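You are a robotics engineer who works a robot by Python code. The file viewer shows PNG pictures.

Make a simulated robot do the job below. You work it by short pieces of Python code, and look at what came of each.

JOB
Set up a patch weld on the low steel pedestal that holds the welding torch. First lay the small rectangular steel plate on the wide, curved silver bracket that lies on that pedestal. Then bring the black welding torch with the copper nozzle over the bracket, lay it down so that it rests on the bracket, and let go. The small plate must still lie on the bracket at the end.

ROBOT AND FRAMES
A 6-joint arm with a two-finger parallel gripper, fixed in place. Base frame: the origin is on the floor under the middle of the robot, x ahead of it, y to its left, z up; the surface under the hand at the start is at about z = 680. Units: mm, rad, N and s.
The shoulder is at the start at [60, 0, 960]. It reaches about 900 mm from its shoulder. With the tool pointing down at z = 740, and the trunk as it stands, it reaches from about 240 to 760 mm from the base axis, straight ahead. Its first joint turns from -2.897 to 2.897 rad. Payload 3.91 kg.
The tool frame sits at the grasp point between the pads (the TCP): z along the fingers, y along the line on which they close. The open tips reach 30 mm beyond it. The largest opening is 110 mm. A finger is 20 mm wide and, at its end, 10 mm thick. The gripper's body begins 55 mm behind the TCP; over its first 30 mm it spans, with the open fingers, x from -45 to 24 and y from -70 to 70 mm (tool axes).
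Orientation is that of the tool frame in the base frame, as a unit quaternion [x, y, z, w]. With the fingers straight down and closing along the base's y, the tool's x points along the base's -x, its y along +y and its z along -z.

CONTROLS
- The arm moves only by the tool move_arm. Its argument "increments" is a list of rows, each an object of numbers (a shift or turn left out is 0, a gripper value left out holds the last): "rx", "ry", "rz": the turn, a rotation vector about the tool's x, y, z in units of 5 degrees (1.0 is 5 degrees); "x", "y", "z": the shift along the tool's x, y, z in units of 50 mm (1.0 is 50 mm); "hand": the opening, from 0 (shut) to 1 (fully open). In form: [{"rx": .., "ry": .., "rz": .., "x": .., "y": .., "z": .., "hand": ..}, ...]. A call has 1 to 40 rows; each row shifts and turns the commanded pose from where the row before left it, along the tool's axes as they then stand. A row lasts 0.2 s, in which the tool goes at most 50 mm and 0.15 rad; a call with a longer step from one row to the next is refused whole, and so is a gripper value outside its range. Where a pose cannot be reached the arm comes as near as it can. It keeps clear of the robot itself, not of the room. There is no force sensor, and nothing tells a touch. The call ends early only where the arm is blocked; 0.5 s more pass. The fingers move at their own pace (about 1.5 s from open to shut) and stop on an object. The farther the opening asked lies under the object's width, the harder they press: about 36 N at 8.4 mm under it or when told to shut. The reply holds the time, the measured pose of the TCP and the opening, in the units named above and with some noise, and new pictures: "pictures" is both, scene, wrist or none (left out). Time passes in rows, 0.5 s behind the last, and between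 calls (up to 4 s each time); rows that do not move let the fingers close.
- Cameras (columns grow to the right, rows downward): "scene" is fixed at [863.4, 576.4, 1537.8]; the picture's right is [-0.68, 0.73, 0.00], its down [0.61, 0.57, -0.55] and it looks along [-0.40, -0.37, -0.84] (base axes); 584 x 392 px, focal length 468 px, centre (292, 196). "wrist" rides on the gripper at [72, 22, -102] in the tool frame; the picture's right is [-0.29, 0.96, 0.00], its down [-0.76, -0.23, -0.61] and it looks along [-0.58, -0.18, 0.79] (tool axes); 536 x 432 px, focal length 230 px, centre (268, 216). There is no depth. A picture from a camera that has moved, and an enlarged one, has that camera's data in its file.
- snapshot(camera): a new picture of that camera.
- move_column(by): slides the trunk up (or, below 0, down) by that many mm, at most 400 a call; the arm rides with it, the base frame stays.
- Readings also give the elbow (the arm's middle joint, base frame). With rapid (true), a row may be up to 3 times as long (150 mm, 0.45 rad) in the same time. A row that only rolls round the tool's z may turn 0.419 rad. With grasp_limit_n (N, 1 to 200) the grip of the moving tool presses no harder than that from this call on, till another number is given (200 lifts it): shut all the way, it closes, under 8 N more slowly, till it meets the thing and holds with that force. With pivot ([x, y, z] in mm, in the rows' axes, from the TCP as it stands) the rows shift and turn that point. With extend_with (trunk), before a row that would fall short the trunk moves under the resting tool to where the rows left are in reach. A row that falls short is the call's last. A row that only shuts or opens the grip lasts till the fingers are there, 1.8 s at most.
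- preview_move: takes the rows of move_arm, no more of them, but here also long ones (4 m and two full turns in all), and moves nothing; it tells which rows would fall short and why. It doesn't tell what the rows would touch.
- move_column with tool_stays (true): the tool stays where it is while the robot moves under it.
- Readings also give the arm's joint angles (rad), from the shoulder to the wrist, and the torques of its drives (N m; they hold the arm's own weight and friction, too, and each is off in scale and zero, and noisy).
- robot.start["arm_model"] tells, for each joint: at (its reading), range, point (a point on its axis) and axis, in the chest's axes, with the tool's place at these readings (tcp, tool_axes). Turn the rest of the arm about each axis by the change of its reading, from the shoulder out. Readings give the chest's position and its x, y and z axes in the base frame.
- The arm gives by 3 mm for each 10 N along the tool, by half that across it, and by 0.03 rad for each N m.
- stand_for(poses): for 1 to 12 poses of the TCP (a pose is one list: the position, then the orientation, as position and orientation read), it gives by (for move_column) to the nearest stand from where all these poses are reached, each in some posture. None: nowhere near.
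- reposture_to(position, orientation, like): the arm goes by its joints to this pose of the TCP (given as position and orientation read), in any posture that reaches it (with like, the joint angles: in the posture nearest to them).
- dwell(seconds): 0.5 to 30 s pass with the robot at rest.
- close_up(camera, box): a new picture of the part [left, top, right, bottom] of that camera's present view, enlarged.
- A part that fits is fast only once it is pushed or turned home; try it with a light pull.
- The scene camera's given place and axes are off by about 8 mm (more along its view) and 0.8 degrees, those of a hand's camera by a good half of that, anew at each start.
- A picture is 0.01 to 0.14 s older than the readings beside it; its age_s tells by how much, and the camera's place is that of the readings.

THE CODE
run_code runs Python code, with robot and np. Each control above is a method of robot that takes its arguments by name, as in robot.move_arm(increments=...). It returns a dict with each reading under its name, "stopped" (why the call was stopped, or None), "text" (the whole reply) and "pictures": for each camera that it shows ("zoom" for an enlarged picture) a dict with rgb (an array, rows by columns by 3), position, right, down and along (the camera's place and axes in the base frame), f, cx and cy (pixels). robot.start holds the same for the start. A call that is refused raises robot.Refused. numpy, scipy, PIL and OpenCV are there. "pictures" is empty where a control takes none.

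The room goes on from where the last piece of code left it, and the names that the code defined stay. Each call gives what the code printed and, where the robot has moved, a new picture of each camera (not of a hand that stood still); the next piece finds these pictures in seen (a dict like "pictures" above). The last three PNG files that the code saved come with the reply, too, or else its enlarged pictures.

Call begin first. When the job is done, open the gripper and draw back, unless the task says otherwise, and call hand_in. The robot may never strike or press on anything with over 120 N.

Request:
begin()

```text
The code runs in /workdir/runs/start0.
time: 0.0
position: [415.1, 266.8, 901.7]
orientation: [0.0, 1.0, 0.0, 0.0]
gripper_width: 109.9
joint angles: [-0.641, 0.534, 0.0, 1.517, 0.0, 1.091, 0.641]
joint torques: [-0.84, -14.24, -0.63, -6.98, -0.02, 0.13, 0.16]
elbow: [188.0, 92.9, 1291.4]
trunk travel left (down, up): [-400.0, 190.0]
chest position: [1.5, 0.4, 960.5]
chest axes: [[1.0, 0.0002, -0.0005], [-0.0002, 1.0, -0.0011], [0.0005, 0.0011, 1.0]]
at 0 s; pictures: scene, wrist
```

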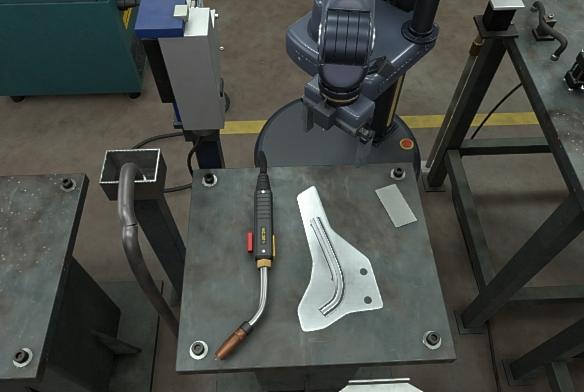

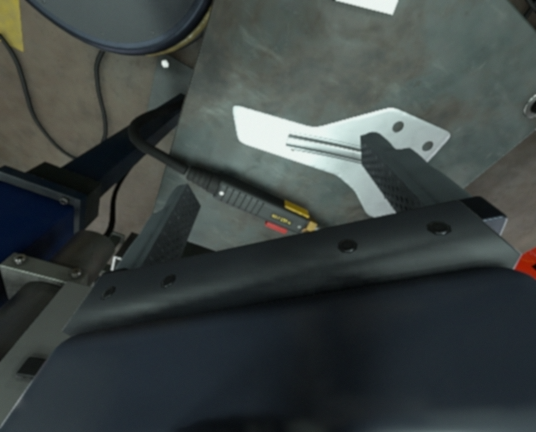

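```python
import json
print({k:v for k,v in robot.start.items() if k not in('pictures',)})
for k,p in robot.start['pictures'].items():
    print(k,{a:b for a,b in p.items() if a!='rgb'})
r=robot.close_up(camera='scene',box=[170,140,470,380])
print(r['text'])
r=robot.close_up(camera='scene',box=[280,170,430,340])
r=robot.close_up(camera='scene',box=[190,140,310,370])
```

```text
{'stopped': None, 'text': 'time: 0.0\nposition: [415.1, 266.8, 901.7]\norientation: [0.0, 1.0, 0.0, 0.0]\ngripper_width: 109.9\njoint angles: [-0.641, 0.534, 0.0, 1.517, 0.0, 1.091, 0.641]\njoint torques: [-0.84, -14.24, -0.63, -6.98, -0.02, 0.13, 0.16]\nelbow: [188.0, 92.9, 1291.4]\ntrunk travel left (down, up): [-400.0, 190.0]\nchest position: [1.5, 0.4, 960.5]\nchest axes: [[1.0, 0.0002, -0.0005], [-0.0002, 1.0, -0.0011], [0.0005, 0.0011, 1.0]]', 'time': 0.0, 'position': [415.1, 266.8, 901.7], 'orientation': [0.0, 1.0, 0.0, 0.0], 'gripper_width': 109.9, 'joint angles': [-0.641, 0.534, 0.0, 1.517, 0.0, 1.091, 0.641], 'joint torques': [-0.84, -14.24, -0.63, -6.98, -0.02, 0.13, 0.16], 'elbow': [188.0, 92.9, 1291.4], 'trunk travel left (down, up)': [-400.0, 190.0], 'chest position': [1.5, 0.4, 960.5], 'chest axes': [[1.0, 0.0002, -0.0005], [-0.0002, 1.0, -0.0011], [0.0005, 0.0011, 1.0]], 'arm_model': {'at': [-0.64071, 0.5332, 0.0, 1.51704, 0.0, 1.09118, 0.64054], 'range': [[-2.86234, 2.86234], [-1.46608, 2.05949], [0.0, 0.0], [0.03491, 2.6529], [-2.86234, 2.86234], [-2.00713, 2.00713], [-3.00197, 3.00197]], 'point': [[59.6, -0.8, -165.4], [59.5, -1.0, 0.2], [104.0, 32.1, 94.3], [187.0, 93.8, 329.1], [252.4, 142.6, 252.9], [414.9, 263.9, 147.7], [415.0, 264.0, 77.7]], 'axis': [[0.0005, 0.0011, -1.0], [-0.5978, 0.8017, 0.0005], [0.0, 0.0, 0.0], [-0.5978, 0.8017, 0.0005], [0.7115, 0.5308, -0.4605], [-0.5978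, 0.8017, 0.0005], [0.0006, 0.001, -1.0]], 'slides': [False, False, False, False, False, False, False], 'tcp': [415.0, 264.1, -57.3], 'tool_axes': [[-1.0, -0.0002, -0.0006], [-0.0002, 1.0, 0.001], [0.0006, 0.001, -1.0]]}}
scene {'position': array([ 863.4,  576.4, 1537.8]), 'right': array([-0.6793,  0.7339,  0.    ]), 'down': array([ 0.6136,  0.568 , -0.5485]), 'along': array([-0.4025, -0.3726, -0.8361]), 'f': 468.2, 'cx': 292.0, 'cy': 196.0, 'age_s': 0.04}
wrist {'position': array([ 343. ,  287. , 1004.3]), 'right': array([ 0.29  ,  0.957 , -0.0012]), 'down': array([ 0.7594, -0.2294,  0.6088]), 'along': array([ 0.5823, -0.1774, -0.7934]), 'f': 230.4, 'cx': 268.0, 'cy': 216.0, 'age_s': 0.025}
1.63 times; it has an f, cx and cy of its own
at 0 s; pictures: 002_zoom.png, 003_zoom.png, 004_zoom.png
```

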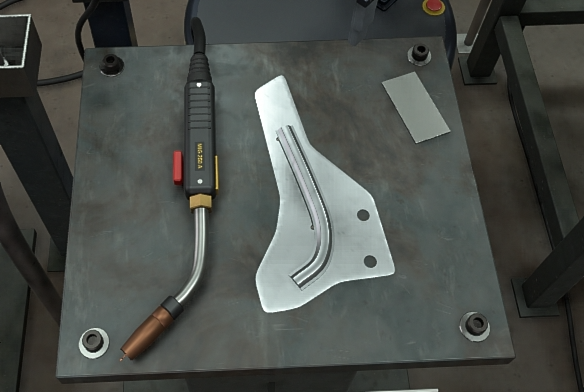

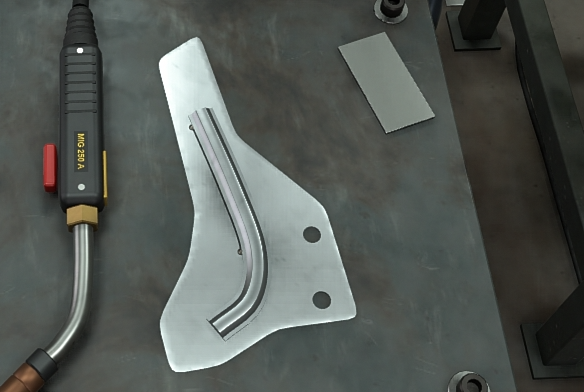

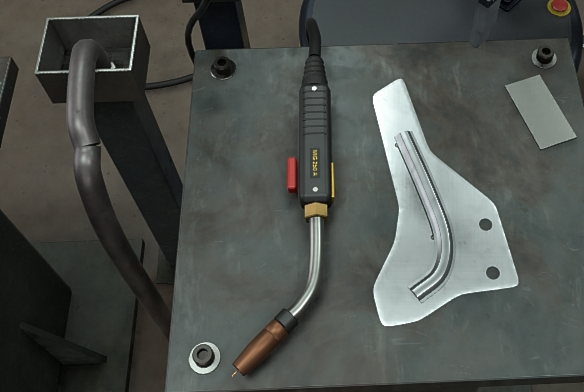

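```python
from scipy.spatial.transform import Rotation as Rot
from PIL import Image, ImageDraw
import cv2
def ray(p,u,v):
    d=np.array(p['along'])+np.array(p['right'])*(u-p['cx'])/p['f']+np.array(p['down'])*(v-p['cy'])/p['f']
    return np.array(p['position']),d/np.linalg.norm(d)
def bp(p,u,v,z=680):
    o,d=ray(p,u,v); return o+d*(z-o[2])/d[2]
def proj(p,P):
    q=np.array(P,float)-np.array(p['position'])
    z=q@np.array(p['along'])
    return np.array([p['cx']+p['f']*(q@np.array(p['right']))/z,p['cy']+p['f']*(q@np.array(p['down']))/z])
S0=robot.start['pictures']['scene'];W0=robot.start['pictures']['wrist']
np.set_printoptions(precision=1,suppress=True)
for n,(u,v) in dict(pl1=(374,190),pl2=(393,184),pl3=(417,220),pl4=(396,227),t1=(191,168),t2=(420,164),t3=(456,361),t4=(176,371),
  b1=(298,195),b2=(314,186),b3=(365,258),b4=(383,307),b5=(305,331),b6=(299,308),tor_end=(262,172),tor_h=(263,260),bend=(261,310),tip=(217,359)).items():
    print(n,bp(S0,u,v))
a=robot.close_up(camera='scene',box=[360,170,435,240])
b=robot.close_up(camera='scene',box=[290,240,390,340])
c=robot.close_up(camera='scene',box=[215,140,315,280])
```

```text
pl1 [315.7 316.3 680. ]
pl2 [274.1 337.6 680. ]
pl3 [315.1 429.9 680. ]
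pl4 [359.2 407.3 680. ]
t1 [550.9 -26.8 680. ]
t2 [186.5 350.  680. ]
t3 [509.9 646.9 680. ]
t4 [859.4 294.5 680. ]
b1 [439.6 202.  680. ]
b2 [397.7 212.  680. ]
b3 [460.2 403.7 680. ]
b4 [518.  491.8 680. ]
b5 [652.5 413.8 680. ]
b6 [627.6 376.2 680. ]
tor_end [448.9 100.  680. ]
tor_h [603.  255.9 680. ]
bend [679.3 326.1 680. ]
tip [796.5 332.2 680. ]
at 0 s; pictures: 005_zoom.png, 006_zoom.png, 007_zoom.png
```

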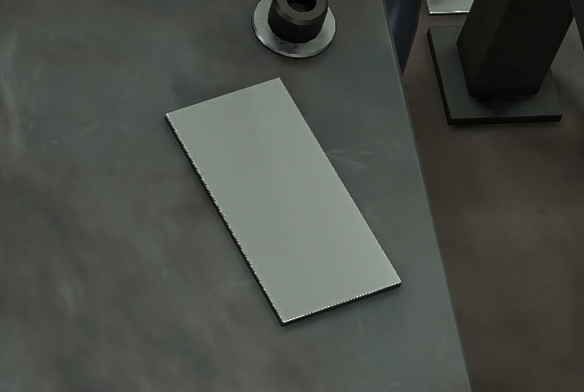

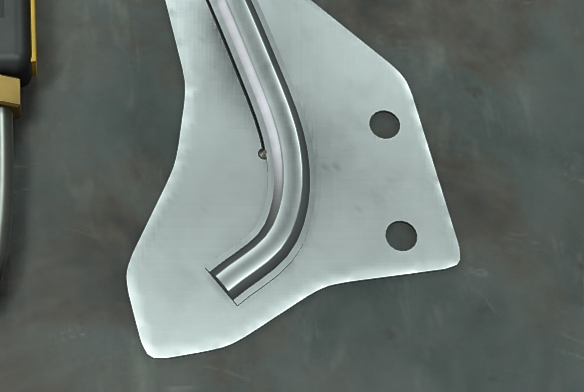

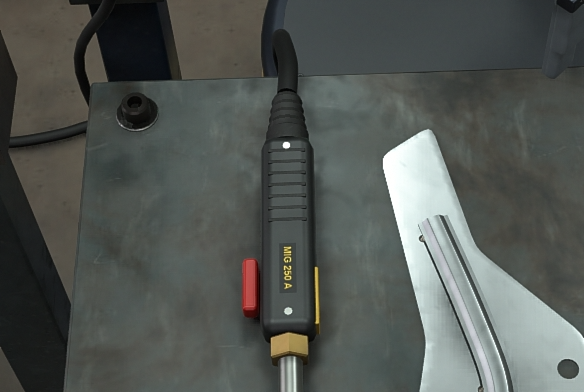

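```python
a=robot.close_up(camera='wrist',box=[60,40,330,260])
b=robot.close_up(camera='scene',box=[120,60,330,230])
c=robot.close_up(camera='scene',box=[235,140,295,200])
```

```text
at 0 s; pictures: 008_zoom.png, 009_zoom.png, 010_zoom.png
```

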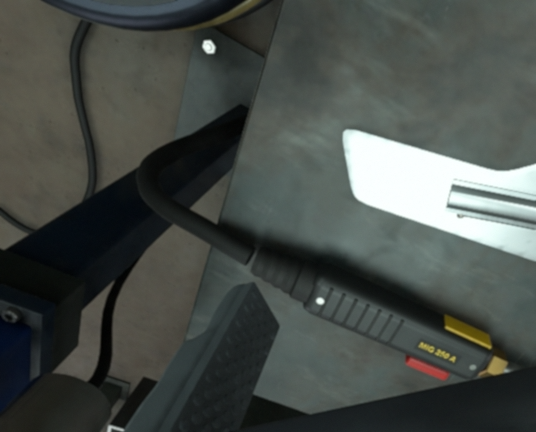

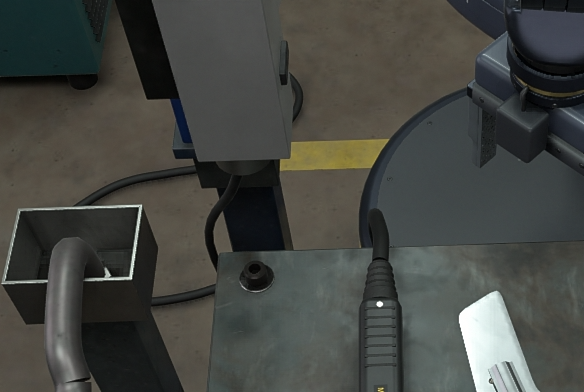

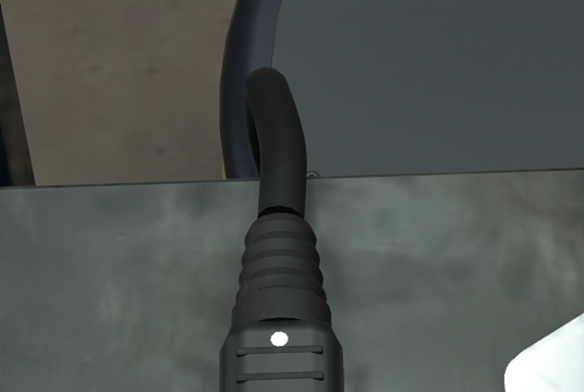

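```python
st={'pos':np.array(robot.start['position']),'R':Rot.from_quat(robot.start['orientation']),'hand':1.0,'last':robot.start}
def Rdown(yaw_deg):
    # tool down; yaw 0 = closing along base y (start pose); yaw about base +z
    return Rot.from_euler('z',yaw_deg,degrees=True)*Rot.from_quat([0,1,0,0])
def rows_to(p0,R0,p1,R1,step=40,astep=0.12,hand=None):
    p0=np.array(p0,float);p1=np.array(p1,float)
    rv=(R0.inv()*R1).as_rotvec()
    n=int(max(1,np.ceil(np.linalg.norm(p1-p0)/step),np.ceil(np.linalg.norm(rv)/astep)))
    rows=[];R=R0
    for i in range(n):
        d=R.inv().apply((p1-p0)/n)/50; r=np.degrees(rv/n)/5
        row=dict(x=float(d[0]),y=float(d[1]),z=float(d[2]),rx=float(r[0]),ry=float(r[1]),rz=float(r[2]))
        if hand is not None: row['hand']=float(hand)
        rows.append(row); R=R*Rot.from_rotvec(rv/n)
    return rows
def show(r):
    R=Rot.from_quat(r['orientation'])
    print('t',r['time'],'pos',r['position'],'w',r['gripper_width'],'stopped',r['stopped'],'z',np.round(R.apply([0,0,1]),3).tolist(),'y',np.round(R.apply([0,1,0]),3).tolist())
    print('   q',r['joint angles'],'tau',r['joint torques'])
def goto(p,R=None,step=40,astep=0.12,hand=None,pictures=None,quiet=False,**kw):
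    if R is None:R=st['R']
    rows=rows_to(st['pos'],st['R'],p,R,step,astep,hand)
    if pictures: kw['pictures']=pictures
    while rows:
        r=robot.move_arm(increments=rows[:40],**kw); rows=rows[40:]
        if r['stopped']: break
    st['last']=r
    if r['stopped']:
        print(r['text']); st['pos']=np.array(r['position']);st['R']=Rot.from_quat(r['orientation'])
    else:
        st['pos']=np.array(p,float);st['R']=R
    if not quiet: show(r)
    return r
def prev(p,R):
    print(robot.preview_move(increments=rows_to(st['pos'],st['R'],p,R)[:40])['text'])
def save(p,name,scale=2):
    im=Image.fromarray(p['rgb']); im=im.resize((im.width*scale,im.height*scale),Image.LANCZOS); im.save(name)
prev([330,350,860],Rdown(0))
prev([316,373,712],Rdown(64))
prev([316,373,712],Rdown(-116))
```

```text
every row is in reach
every row is in reach
every row is in reach
at 0 s; pictures: scene, wrist
```

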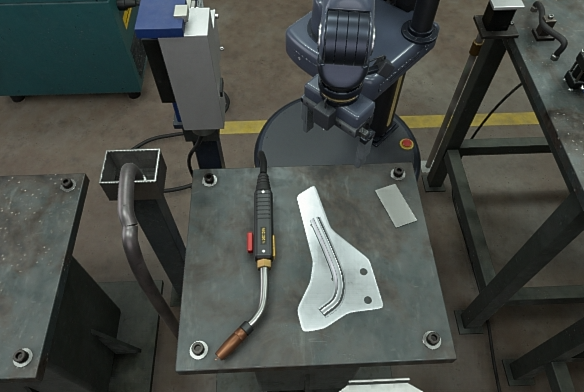

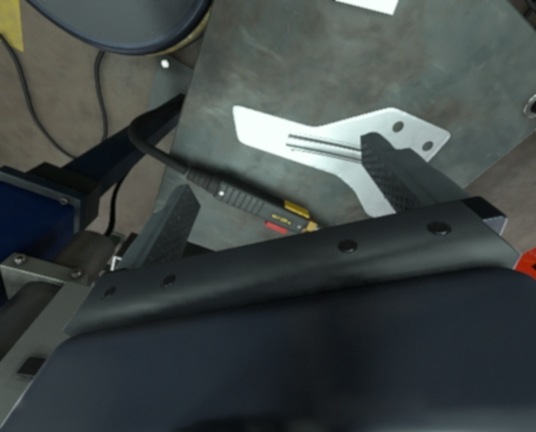

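```python
V={}
r=goto([520,330,830],Rdown(45),pictures='wrist'); V['a']=r['pictures']['wrist']; save(V['a'],'a.png')
r=goto([560,260,830],Rdown(45),pictures='wrist'); V['b']=r['pictures']['wrist']; save(V['b'],'b.png')
r=goto([470,150,830],Rdown(45),pictures='wrist'); V['c']=r['pictures']['wrist']; save(V['c'],'c.png')
```

```text
t 2.5 pos [520.1, 328.3, 831.4] w 109.9 stopped None z [-0.001, -0.003, -1.0] y [-0.707, 0.707, -0.001]
   q [-0.62, 0.92, 0.0, 1.082, -0.002, 1.141, -0.168] tau [-0.18, -20.72, -0.35, -6.85, -0.01, 0.02, 0.18]
t 3.6 pos [561.6, 257.7, 831.4] w 109.9 stopped None z [-0.003, -0.003, -1.0] y [-0.707, 0.707, -0.0]
   q [-0.475, 0.916, 0.0, 1.087, 0.0, 1.14, -0.312] tau [-0.48, -20.42, -0.89, -6.54, -0.13, 0.04, 0.21]
t 5.0 pos [468.8, 149.4, 831.9] w 109.9 stopped None z [0.001, -0.002, -1.0] y [-0.707, 0.707, -0.002]
   q [-0.347, 0.635, 0.0, 1.611, -0.002, 0.895, -0.438] tau [-0.99, -14.91, -1.04, -5.74, -0.12, 0.16, 0.22]
at 5 s; pictures: scene, wrist, a.png, b.png, c.png
```

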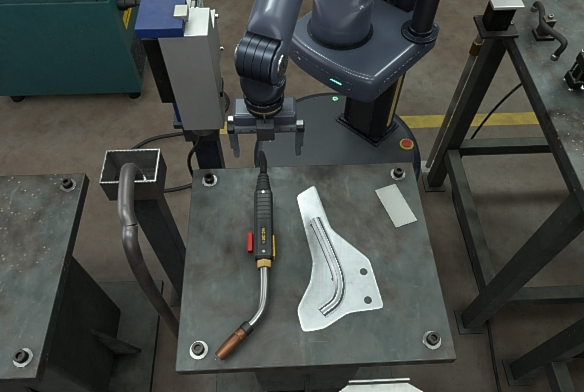

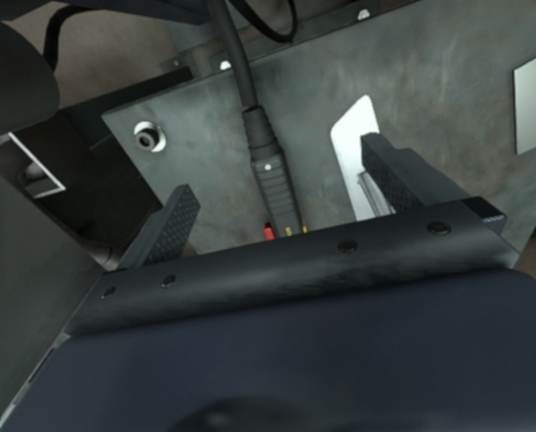

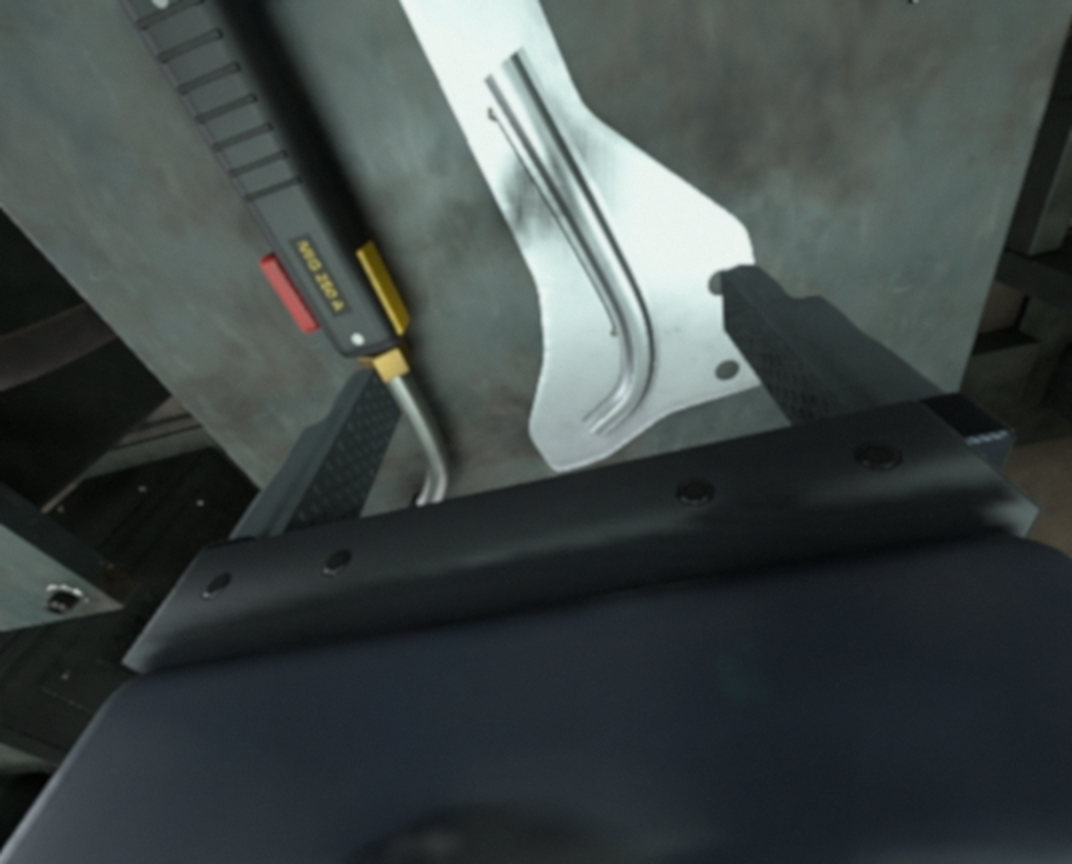

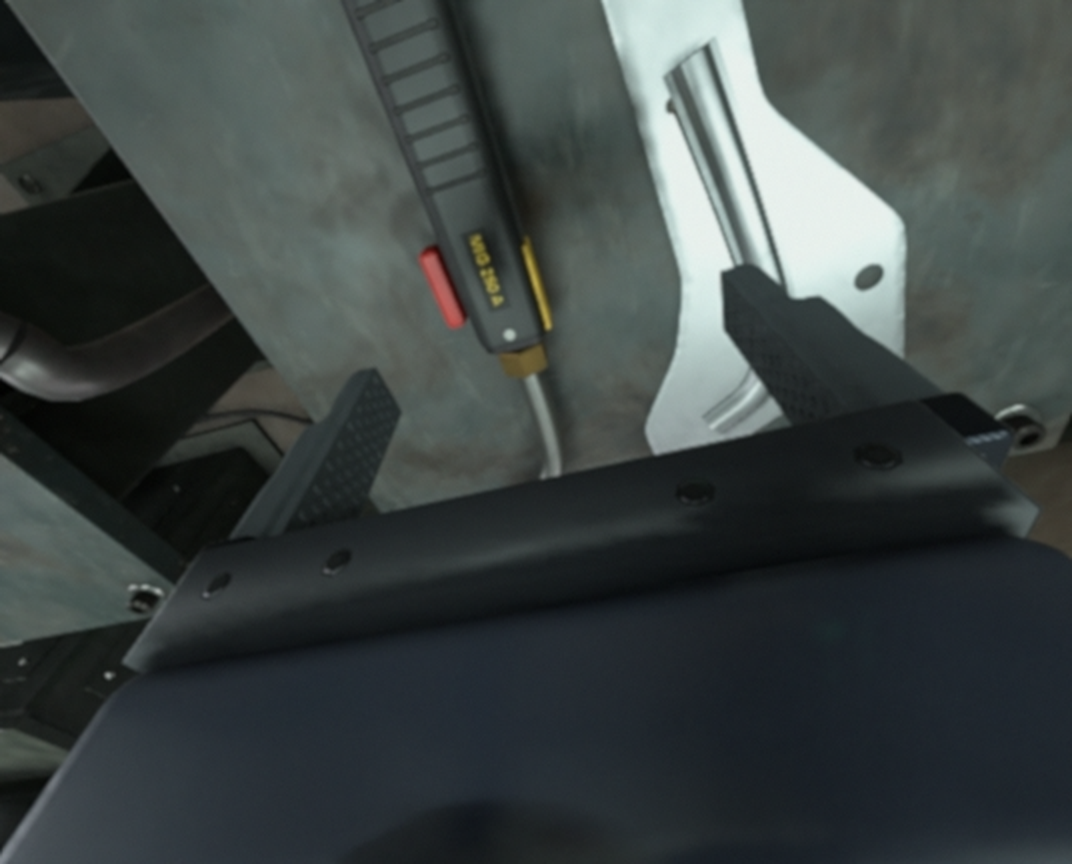

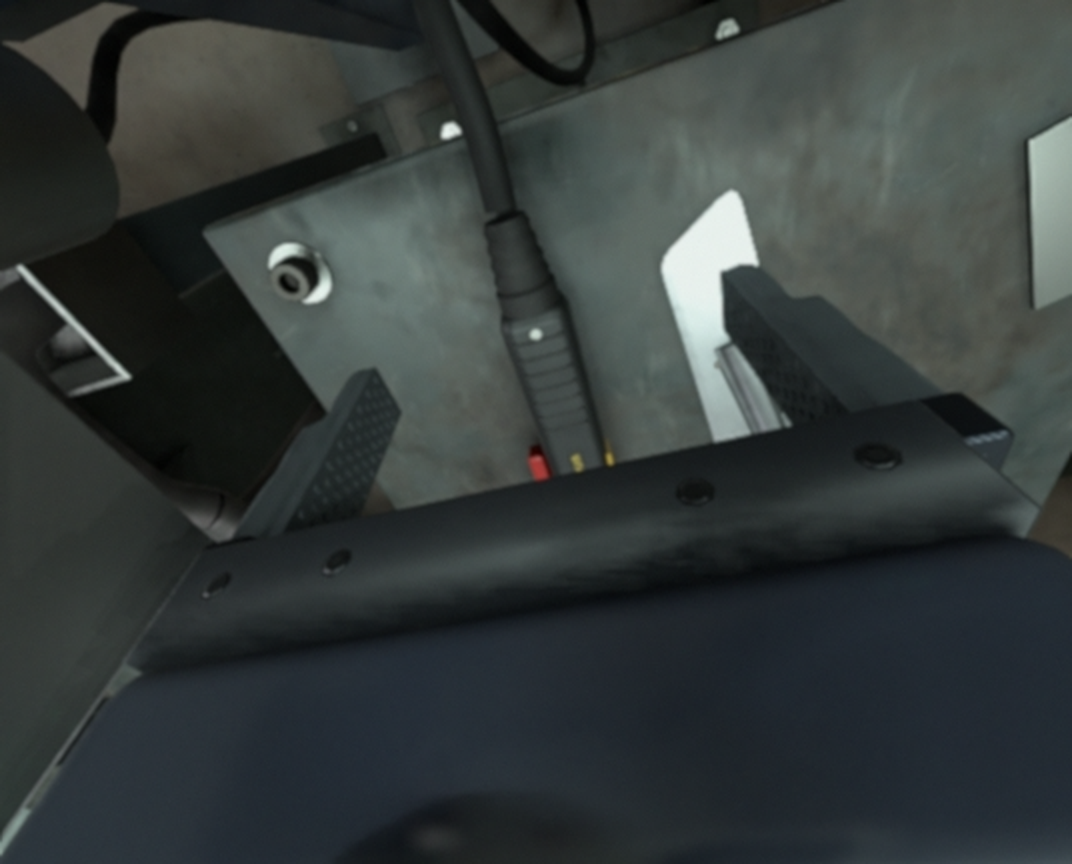

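```python
r=goto([520,300,830],Rdown(45),quiet=True)
r=goto([520,380,800],Rdown(-45),pictures='wrist'); V['d']=r['pictures']['wrist']; save(V['d'],'a.png')
r=goto([580,430,800],Rdown(45),pictures='wrist'); V['e']=r['pictures']['wrist']; save(V['e'],'b.png')
r=goto([500,370,800],Rdown(135),pictures='wrist'); V['f']=r['pictures']['wrist']; save(V['f'],'c.png')
```

```text
t 9.4 pos [519.8, 378.5, 800.9] w 109.9 stopped None z [-0.002, -0.004, -1.0] y [0.706, 0.708, -0.004]
   q [-0.688, 1.042, 0.0, 0.941, 0.0, 1.161, 1.473] tau [0.35, -22.96, -0.87, -6.77, 0.02, -0.07, 0.12]
t 12.7 pos [581.0, 428.0, 800.7] w 109.9 stopped None z [-0.004, -0.002, -1.0] y [-0.706, 0.708, 0.002]
   q [-0.688, 1.309, 0.0, 0.398, -0.002, 1.435, -0.096] tau [-0.41, -25.47, -0.53, -7.58, -0.09, 0.1, 0.27]
t 15.9 pos [498.5, 368.3, 801.3] w 109.9 stopped None z [0.003, 0.001, -1.0] y [-0.704, -0.71, -0.003]
   q [-0.696, 0.983, 0.0, 1.061, 0.002, 1.093, -1.663] tau [-0.73, -20.52, -0.92, -6.89, -0.1, 0.06, 0.23]
at 16 s; pictures: scene, wrist, a.png, b.png, c.png
```

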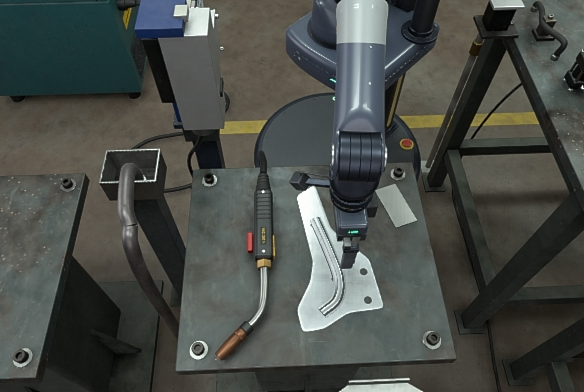

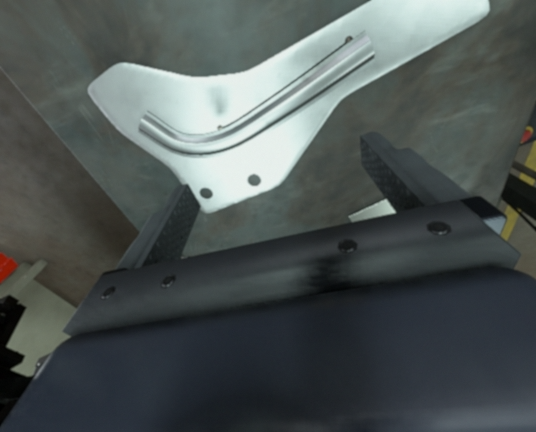

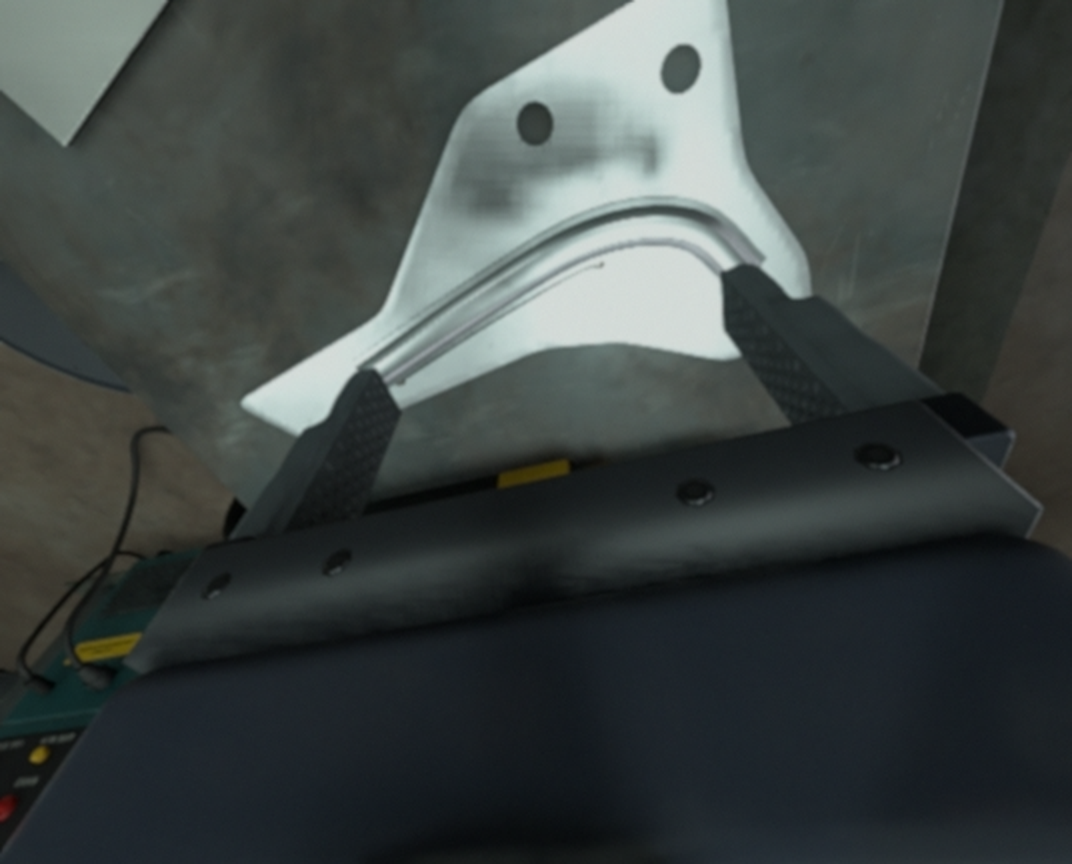

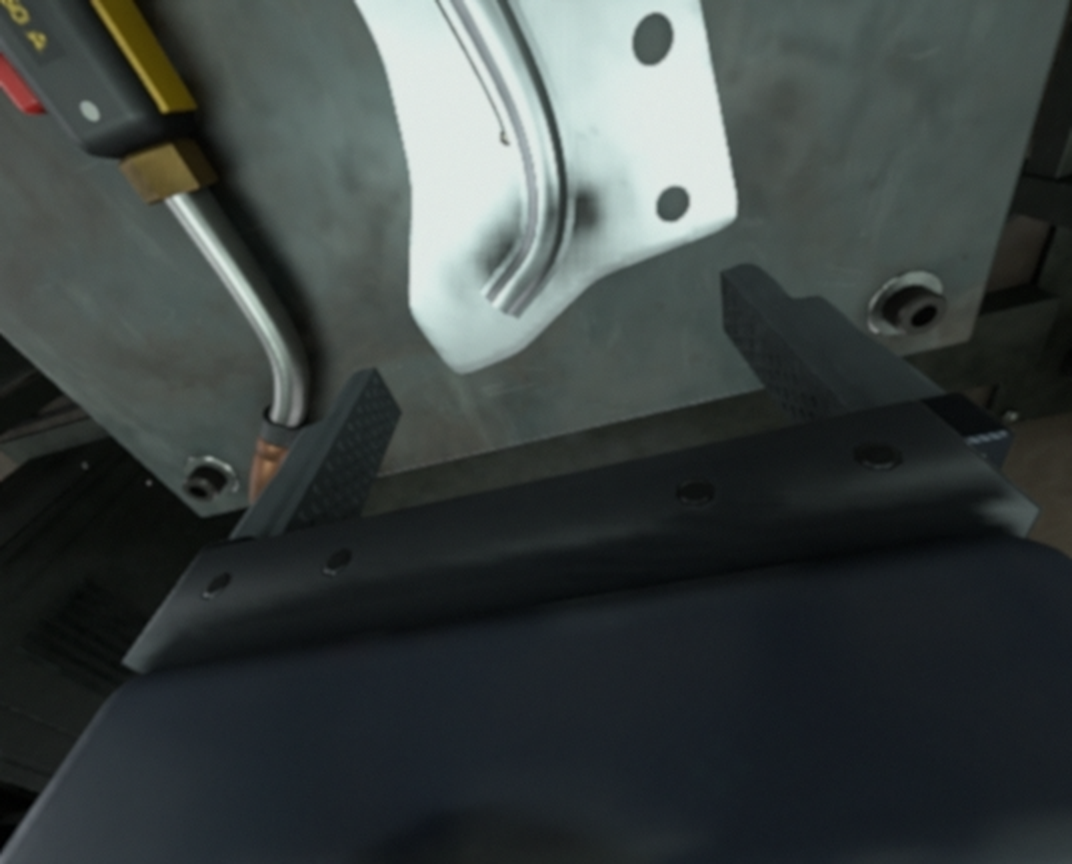

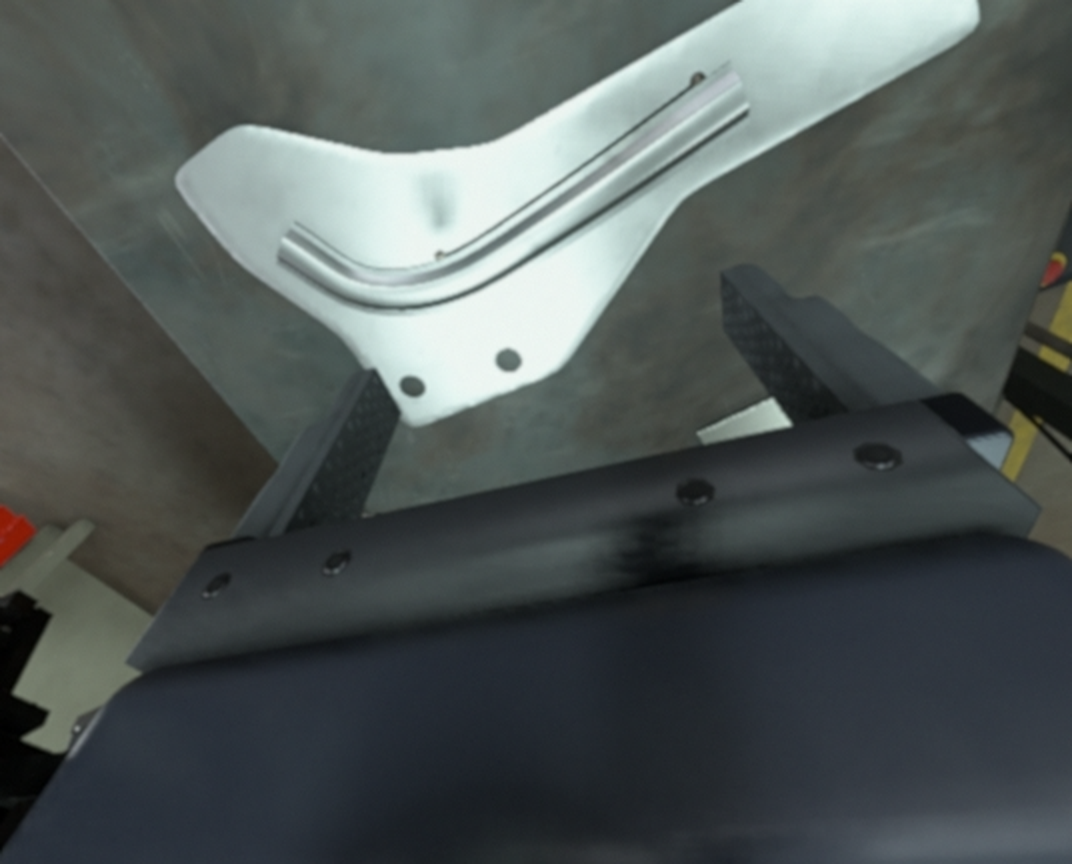

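```python
r=goto([335,375,790],Rdown(135),pictures='wrist'); V['g']=r['pictures']['wrist']; save(V['g'],'a.png')
r=goto([335,390,790],Rdown(64),pictures='wrist'); V['h']=r['pictures']['wrist']; save(V['h'],'b.png')
r=goto([345,365,790],Rdown(-26),pictures='wrist'); V['i']=r['pictures']['wrist']; save(V['i'],'c.png')
```

```text
t 17.4 pos [333.7, 372.3, 791.1] w 109.9 stopped None z [0.002, -0.001, -1.0] y [-0.706, -0.708, -0.001]
   q [-0.935, 0.766, 0.0, 1.534, -0.002, 0.838, -1.419] tau [0.01, -17.22, -1.18, -5.75, 0.02, 0.16, 0.12]
t 20.1 pos [335.2, 387.8, 792.4] w 109.9 stopped None z [-0.001, -0.003, -1.0] y [-0.898, 0.44, -0.001]
   q [-0.953, 0.791, 0.0, 1.482, 0.0, 0.871, -0.162] tau [-0.55, -17.8, -0.91, -5.8, -0.1, -0.05, 0.22]
t 23.2 pos [344.2, 363.8, 791.5] w 109.9 stopped None z [0.001, -0.006, -1.0] y [0.435, 0.901, -0.005]
   q [-0.906, 0.766, 0.0, 1.531, -0.003, 0.848, 1.358] tau [-1.18, -17.14, -0.86, -5.21, -0.02, 0.04, 0.19]
at 23 s; pictures: scene, wrist, a.png, b.png, c.png
```

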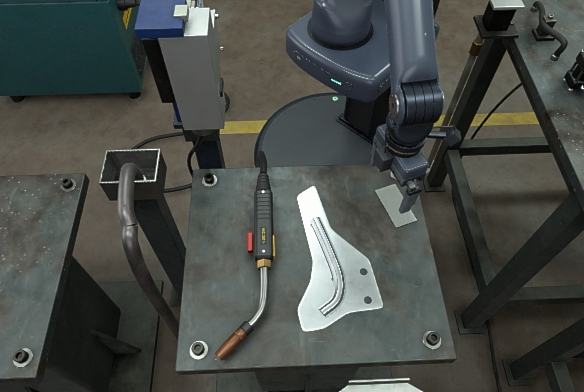

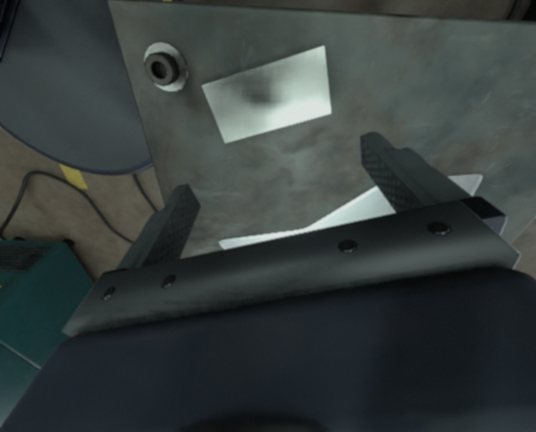

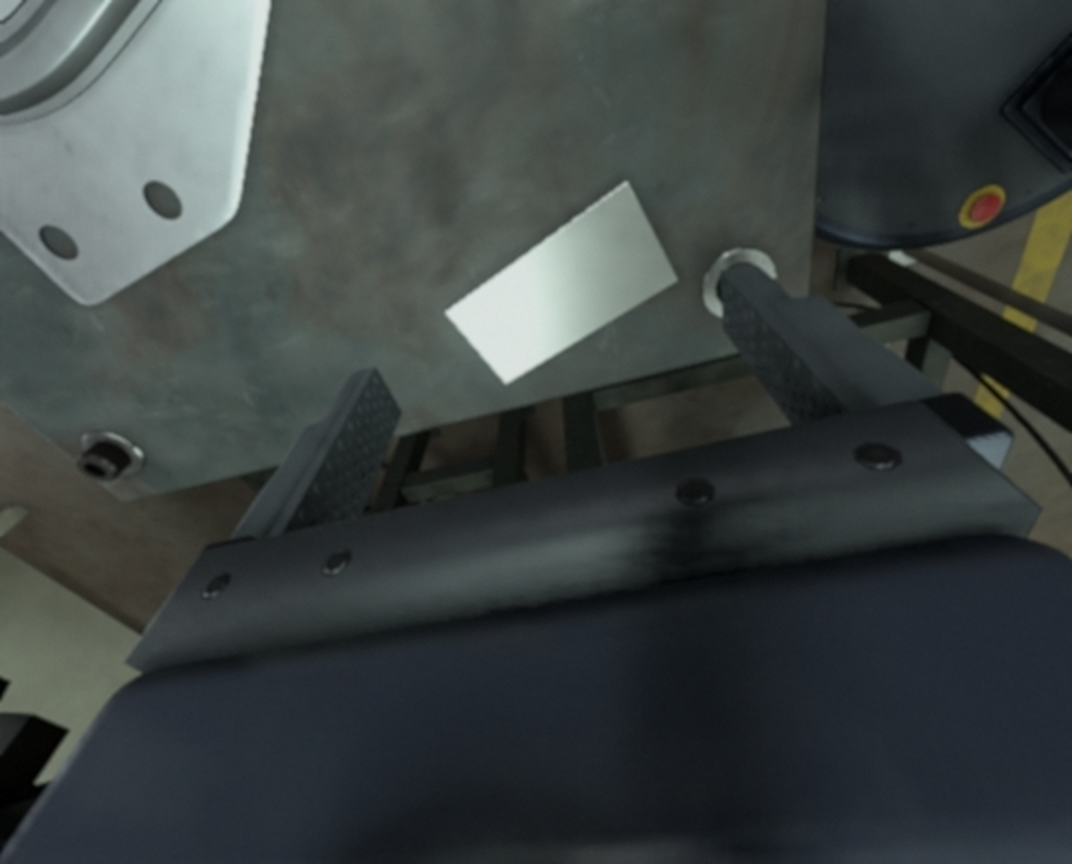

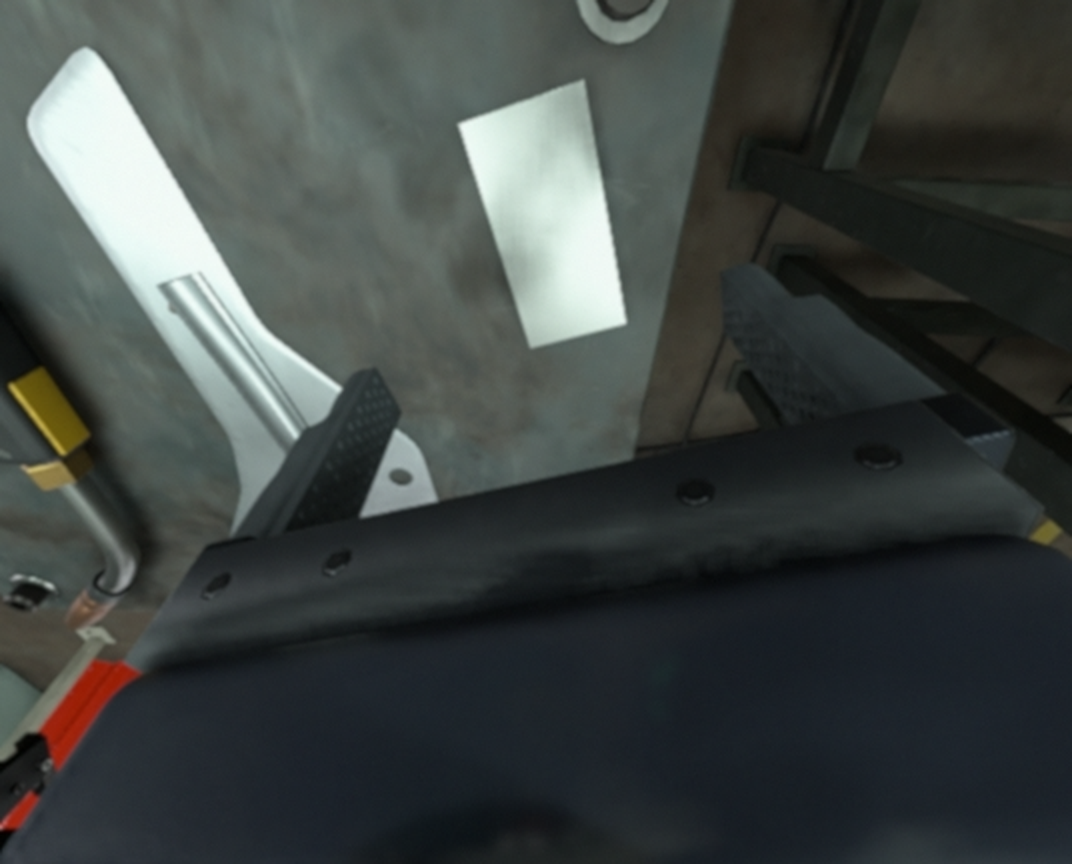

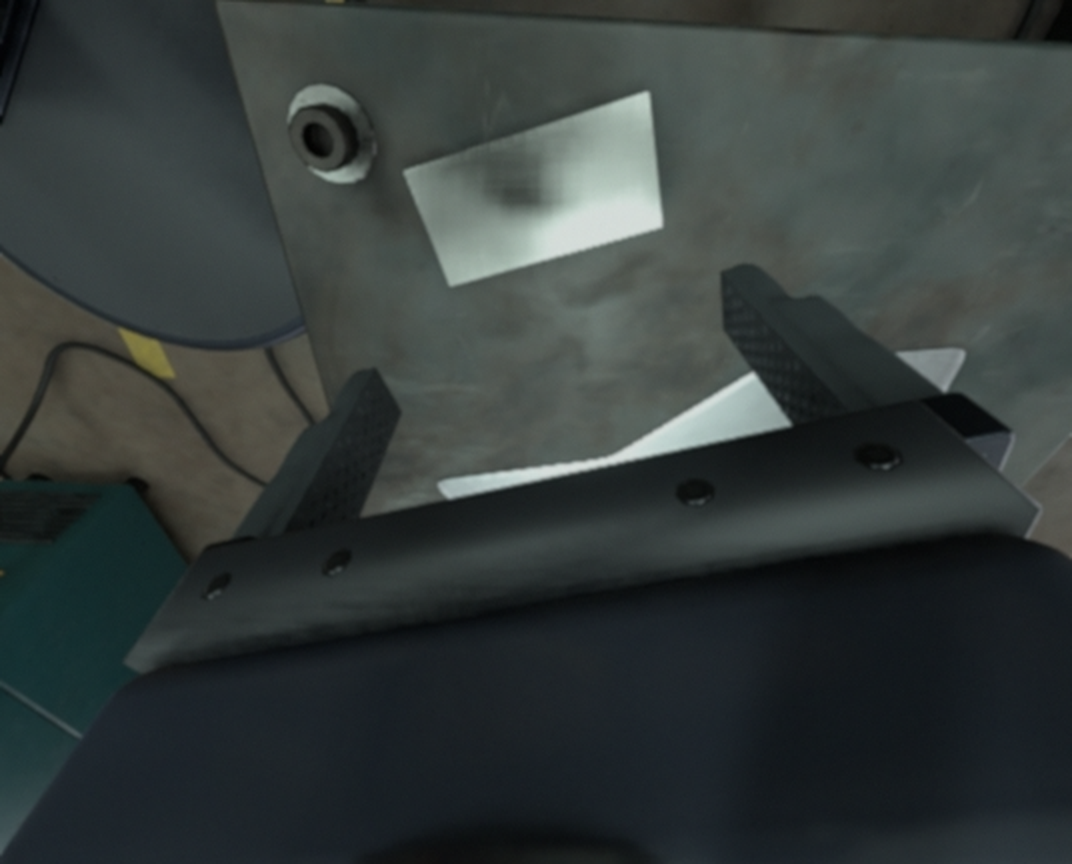

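```python
from scipy.optimize import least_squares
V['0']=W0
obs2={'g':dict(pl1=(627,181),pl2=(678,279),pl3=(506,384),pl4=(445,313),h1=(162,200),h2=(58,242)),
'h':dict(pl1=(458,125),pl2=(584,79),pl3=(627,323),pl4=(531,348),h1=(400,477)),
'i':dict(pl2=(404,172),pl3=(649,91),pl4=(663,226),pl1=(450,287)),
'd':dict(h1=(535,123),h2=(681,68),pl4=(66,146),k2=(601,265)),
'e':dict(h1=(652,38),h2=(673,203),sf=(90,111),k2=(505,138)),
'f':dict(h1=(508,360),h2=(412,386),k1=(698,78),k2=(440,255),pl4=(697,434),pl1=(772,398)),
'a':dict(h2=(727,370),sf=(357,340),k1=(492,114),k2=(614,331)),
'b':dict(h1=(869,277),sf=(510,335),k1=(671,107)),
'c':dict(sr=(535,334),pl1=(1028,140),pl4=(1035,309)),
'0':dict(h1=(796,254),h2=(856,292),sr=(442,388))}
obsS=dict(pl1=(375.0,190.5),pl2=(395.2,183.9),pl3=(417.0,220.5),pl4=(395.9,227.5),h1=(363.6,271.6),h2=(367.8,300.2),k2=(332.6,279.3),sr=(263.0,191.8),sf=(263.8,251.1),k1=(311.4,225.4))
def corr(p,c):
    M=np.array([p['right'],p['down'],p['along']],float).T
    M2=M@Rot.from_rotvec(c[3:6]).as_matrix()
    q=dict(p); q['position']=np.array(p['position'])+M@c[:3]; q['right'],q['down'],q['along']=M2.T
    return q
names=sorted(obsS)
def res(x):
    cw,cs=x[:6],x[6:12]; P=dict(zip(names,x[12:].reshape(-1,3))); out=[]
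    for k,o in obs2.items():
        p=corr(V[k],cw)
        for n,uv in o.items(): out+=list((proj(p,P[n])-np.array(uv)/2)/0.8)
    p=corr(S0,cs)
    for n,uv in obsS.items(): out+=list((proj(p,P[n])-np.array(uv))/0.4)
    out+=list(cw[:3]/4)+list(cw[3:]/0.008)+list(cs[:3]/8)+list(cs[3:]/0.014)
    return np.array(out)
x0=np.concatenate([np.zeros(12)]+[bp(S0,*obsS[n]) for n in names])
s=least_squares(res,x0,x_scale=np.array([1]*3+[.002]*3+[1]*3+[.002]*3+[1]*(3*len(names))))
CW,CS=s.x[:6],s.x[6:12]; P=dict(zip(names,s.x[12:].reshape(-1,3)))
print(CW[:3],np.degrees(CW[3:]),CS[:3],np.degrees(CS[3:]),'rms',np.sqrt(np.mean(s.fun**2)))
cov=np.linalg.inv(s.jac.T@s.jac); sd=np.sqrt(np.diag(cov))[12:].reshape(-1,3)
for n,d in zip(names,sd): print(n,P[n],d)
print(np.round(s.fun,1))
for a_,b_ in (('pl1','pl2'),('pl2','pl3'),('pl3','pl4'),('pl4','pl1')): d=P[b_]-P[a_];print(np.linalg.norm(d),np.degrees(np.arctan2(d[1],d[0])))
```

```text
[ -5.8 -15.7  -6.8] [-5.3  0.8  0.8] [-30.9 -38.8   5.4] [-2.6  1.7 -1.3] rms 11.313361346466873
h1 [489.1 423.8 684.1] [0.3 0.3 3.7]
h2 [529.8 466.5 683. ] [0.4 0.4 3.7]
k1 [480.  278.  681.4] [0.4 0.3 3.9]
k2 [542.4 389.4 679.8] [0.4 0.4 3.8]
pl1 [319.9 331.2 676. ] [0.3 0.3 3.7]
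pl2 [273.3 346.6 676.1] [0.4 0.4 3.8]
pl3 [319.2 437.2 683.8] [0.4 0.4 3.8]
pl4 [364.5 390.9 712.8] [0.3 0.3 3.7]
sf [598.6 258.8 707.9] [0.5 0.5 3.8]
sr [505.6 162.6 714.1] [0.7 0.6 3.9]
[ -9.5  13.6  -3.    0.9   0.8   2.3   6.6  -0.7  -3.9  10.6  -2.5  11.5
   7.   12.    0.    0.    1.    0.8 -21.3   2.9   2.2  -2.8  -5.9   2.2
  -3.6   2.5 -24.5  44.7   4.   -5.5  -3.5   7.7  -1.8   5.4  34.  -64.3
  -4.6   0.7  -1.1   2.8  -1.8   2.6  -3.3   5.4  -2.5   1.7  -0.6   2.1
   0.4   2.2  -2.    4.8  -0.9   4.9  21.8   0.5  44.6 -30.4  -3.2  -4.3
   2.2  -2.8  -4.5   1.   -1.8  -2.6  -3.8  -3.5  -0.5  -5.3  -3.   -2.3
  -3.5   3.8  -5.8   0.1   4.7  -2.3  -3.5  -9.4  -4.8 -10.4   0.2  -5.7
   6.4   9.9   1.3   4.6   2.6   4.7 -12.8 -28.7  -0.7   3.   -1.    4.4
  -0.2   3.4   1.3  -0.9   3.    0.9   0.3  -1.3  -1.4  -3.9  -1.7 -11.5
   1.8   1.7  -3.9  -4.8   0.7  -3.2   2.2  -1.6]
49.06271267970813 161.77631054576332
101.88159764818467 63.14274870129539
70.91748233649376 -45.631367088905094
83.0805684133411 -126.72757122595067
at 23 s; pictures: none, as the robot has not moved
```

```python
def fit():
    global CW,CS,P,names
    names=sorted(set(obsS)|{n for o in obs2.values() for n in o})
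    x0=np.concatenate([np.zeros(12)]+[bp(S0,*obsS[n]) if n in obsS else P[n] for n in names])
    xs=np.array([1]*3+[.002]*3+[1]*3+[.002]*3+[1]*(3*len(names)))
    s=least_squares(res,x0,x_scale=xs,loss='soft_l1')
    s=least_squares(res,s.x,x_scale=xs,loss='cauchy',f_scale=2)
    CW,CS=s.x[:6],s.x[6:12]; P=dict(zip(names,s.x[12:].reshape(-1,3)))
    print(CW[:3],np.degrees(CW[3:]),CS[:3],np.degrees(CS[3:]),'med',np.median(np.abs(s.fun)))
    for n in names: print(n,P[n])
    for k,o in obs2.items():
        print(k,{n:np.round(2*proj(corr(V[k],CW),P[n])-np.array(uv),1).tolist() for n,uv in o.items()})
    print('S',{n:np.round(proj(corr(S0,CS),P[n])-np.array(uv),1).tolist() for n,uv in obsS.items()})
    for a_,b_ in (('pl1','pl2'),('pl2','pl3'),('pl3','pl4'),('pl4','pl1')): d=P[b_]-P[a_];print(np.linalg.norm(d),np.degrees(np.arctan2(d[1],d[0])))
fit()
```

```text
[-3.2  4.2  3.2] [-0.3  0.  -0.2] [-2.5  2.7 -0.9] [-0.2  0.2  0.2] med 0.3706546702416347
h1 [490.2 424.2 679.2]
h2 [531.1 466.3 678.6]
k1 [480.4 278.6 678.7]
k2 [543.9 389.2 677.7]
pl1 [321.  324.8 680.8]
pl2 [276.9 347.3 681. ]
pl3 [322.  436.  680.9]
pl4 [365.8 413.6 680.9]
sf [602.2 259.5 709.9]
sr [503.4 161.8 712.2]
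g {'pl1': [-1.6, 0.5], 'pl2': [-2.0, 0.9], 'pl3': [-0.7, -0.3], 'pl4': [-0.4, -0.4], 'h1': [0.7, 0.1], 'h2': [1.6, 0.8]}
h {'pl1': [0.4, -2.5], 'pl2': [0.5, -1.2], 'pl3': [0.5, -0.4], 'pl4': [0.7, -0.7], 'h1': [0.6, 0.5]}
i {'pl2': [-0.2, 0.8], 'pl3': [0.2, 0.0], 'pl4': [0.1, 1.0], 'pl1': [0.0, 0.5]}
d {'h1': [2.5, 1.9], 'h2': [2.4, 1.6], 'pl4': [133.9, -196.3], 'k2': [-0.2, -1.1]}
e {'h1': [0.2, -0.7], 'h2': [-0.7, -0.7], 'sf': [-0.4, -1.4], 'k2': [-0.6, -3.0]}
f {'h1': [-0.6, 0.8], 'h2': [-0.8, 1.1], 'k1': [-1.1, -0.3], 'k2': [-0.9, -0.3], 'pl4': [0.0, 0.5], 'pl1': [99.9, -46.6]}
a {'h2': [0.5, 1.6], 'sf': [1.3, 1.8], 'k1': [0.5, 1.3], 'k2': [0.6, 2.8]}
b {'h1': [0.0, 0.1], 'sf': [-0.1, -0.3], 'k1': [-0.2, -2.3]}
c {'sr': [-2.0, 0.7], 'pl1': [0.2, 0.7], 'pl4': [-0.2, -0.3]}
0 {'h1': [-0.2, -1.6], 'h2': [-1.3, -1.2], 'sr': [0.5, -1.1]}
S {'pl1': [-0.0, 0.0], 'pl2': [-0.1, 0.1], 'pl3': [-0.0, -0.1], 'pl4': [0.2, 0.0], 'h1': [-0.1, -0.0], 'h2': [0.0, -0.1], 'k2': [-0.1, 0.1], 'sr': [0.3, -0.1], 'sf': [-0.2, 0.4], 'k1': [0.0, -0.2]}
49.55603161681818 153.05219351671678
99.58000163715681 63.051150819280444
49.236454999947 -27.06174273015212
99.48257738377151 -116.76503251604247
at 23 s; pictures: none, as the robot has not moved
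```

```python
del obs2['d']['pl4'], obs2['f']['pl1']
fit()
# table frame: u along torch (away from robot), v to the plate's side
TH=np.radians(45); EU=np.array([np.cos(TH),np.sin(TH),0]); EV=np.array([-np.sin(TH),np.cos(TH),0])
def uv(Pt): return np.array([np.dot(Pt[:2],EU[:2]),np.dot(Pt[:2],EV[:2])])
def xy(u,v,z): return u*EU+v*EV+np.array([0,0,z])
def ortho(p,z,ur=(340,860),vr=(-420,140),s=2,grid=True):
    us=np.arange(ur[0],ur[1],1/s)+.5/s; vs=np.arange(vr[0],vr[1],1/s)+.5/s
    VV,UU=np.meshgrid(vs,us)
    Q=UU[...,None]*EU+VV[...,None]*EV+np.array([0,0,z])-p['position']
    zz=Q@p['along']; mx=p['cx']+p['f']*(Q@p['right'])/zz-.5; my=p['cy']+p['f']*(Q@p['down'])/zz-.5
    im=Image.fromarray(cv2.remap(np.ascontiguousarray(p['rgb']),mx.astype('f'),my.astype('f'),cv2.INTER_CUBIC))
    if grid:
        d=ImageDraw.Draw(im,'RGBA')
        for u in range(int(np.ceil(ur[0]/50)*50),ur[1],50): d.line([(0,(u-ur[0])*s),(im.width,(u-ur[0])*s)],fill=(255,255,0,70)); d.text((2,(u-ur[0])*s),str(u),fill=(255,255,0))
        for v in range(int(np.ceil(vr[0]/50)*50),vr[1],50): d.line([((v-vr[0])*s,0),((v-vr[0])*s,im.height)],fill=(255,255,0,70)); d.text(((v-vr[0])*s+2,2),str(v),fill=(255,255,0))
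    return im
Z0=robot.close_up(camera='scene',box=[190,140,440,370])['pictures']['zoom']
ortho(corr(Z0,CS),679).save('a.png')
for n in names: print(n,uv(P[n]))
```

```text
[-3.2  4.3  3.2] [-0.3  0.  -0.2] [-2.4  2.8 -0.9] [-0.2  0.2  0.2] med 0.3409663683749016
h1 [490.2 424.2 679.2]
h2 [531.1 466.3 678.6]
k1 [480.4 278.6 678.6]
k2 [543.9 389.2 677.7]
pl1 [321.  324.8 680.7]
pl2 [276.9 347.3 681. ]
pl3 [322.  436.  680.9]
pl4 [365.9 413.7 680.8]
sf [602.2 259.5 709.9]
sr [503.4 161.8 712.2]
g {'pl1': [-1.5, 0.4], 'pl2': [-2.0, 0.9], 'pl3': [-0.7, -0.4], 'pl4': [-0.4, -0.4], 'h1': [0.7, 0.1], 'h2': [1.6, 0.8]}
h {'pl1': [0.3, -2.6], 'pl2': [0.5, -1.2], 'pl3': [0.5, -0.4], 'pl4': [0.7, -0.7], 'h1': [0.7, 0.5]}
i {'pl2': [-0.2, 0.8], 'pl3': [0.2, 0.0], 'pl4': [0.1, 0.9], 'pl1': [-0.0, 0.5]}
d {'h1': [2.5, 1.9], 'h2': [2.5, 1.6], 'k2': [-0.2, -1.1]}
e {'h1': [0.2, -0.7], 'h2': [-0.7, -0.7], 'sf': [-0.4, -1.4], 'k2': [-0.6, -3.0]}
f {'h1': [-0.6, 0.7], 'h2': [-0.8, 1.1], 'k1': [-1.1, -0.3], 'k2': [-0.9, -0.3], 'pl4': [0.0, 0.5]}
a {'h2': [0.5, 1.6], 'sf': [1.3, 1.8], 'k1': [0.5, 1.3], 'k2': [0.6, 2.8]}
b {'h1': [0.0, 0.1], 'sf': [-0.1, -0.3], 'k1': [-0.1, -2.3]}
c {'sr': [-2.0, 0.7], 'pl1': [0.2, 0.6], 'pl4': [-0.2, -0.3]}
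0 {'h1': [-0.2, -1.6], 'h2': [-1.3, -1.2], 'sr': [0.5, -1.1]}
S {'pl1': [-0.0, 0.0], 'pl2': [-0.1, 0.1], 'pl3': [-0.0, -0.1], 'pl4': [0.2, 0.0], 'h1': [-0.1, -0.0], 'h2': [0.0, -0.1], 'k2': [-0.1, 0.1], 'sr': [0.3, -0.1], 'sf': [-0.2, 0.4], 'k1': [0.0, -0.2]}
49.565183055113614 153.02529698918912
99.58118348817581 63.0477938206253
49.2356752306701 -27.03947129954755
99.52615857924071 -116.76284302016688
h1 [646.6 -46.7]
h2 [705.3 -45.8]
k1 [ 536.7 -142.7]
k2 [ 659.8 -109.4]
pl1 [456.7   2.7]
pl2 [441.3  49.8]
pl3 [536.   80.6]
pl4 [551.2  33.8]
sf [ 609.3 -242.3]
sr [ 470.3 -241.5]
at 23 s; pictures: a.png
```

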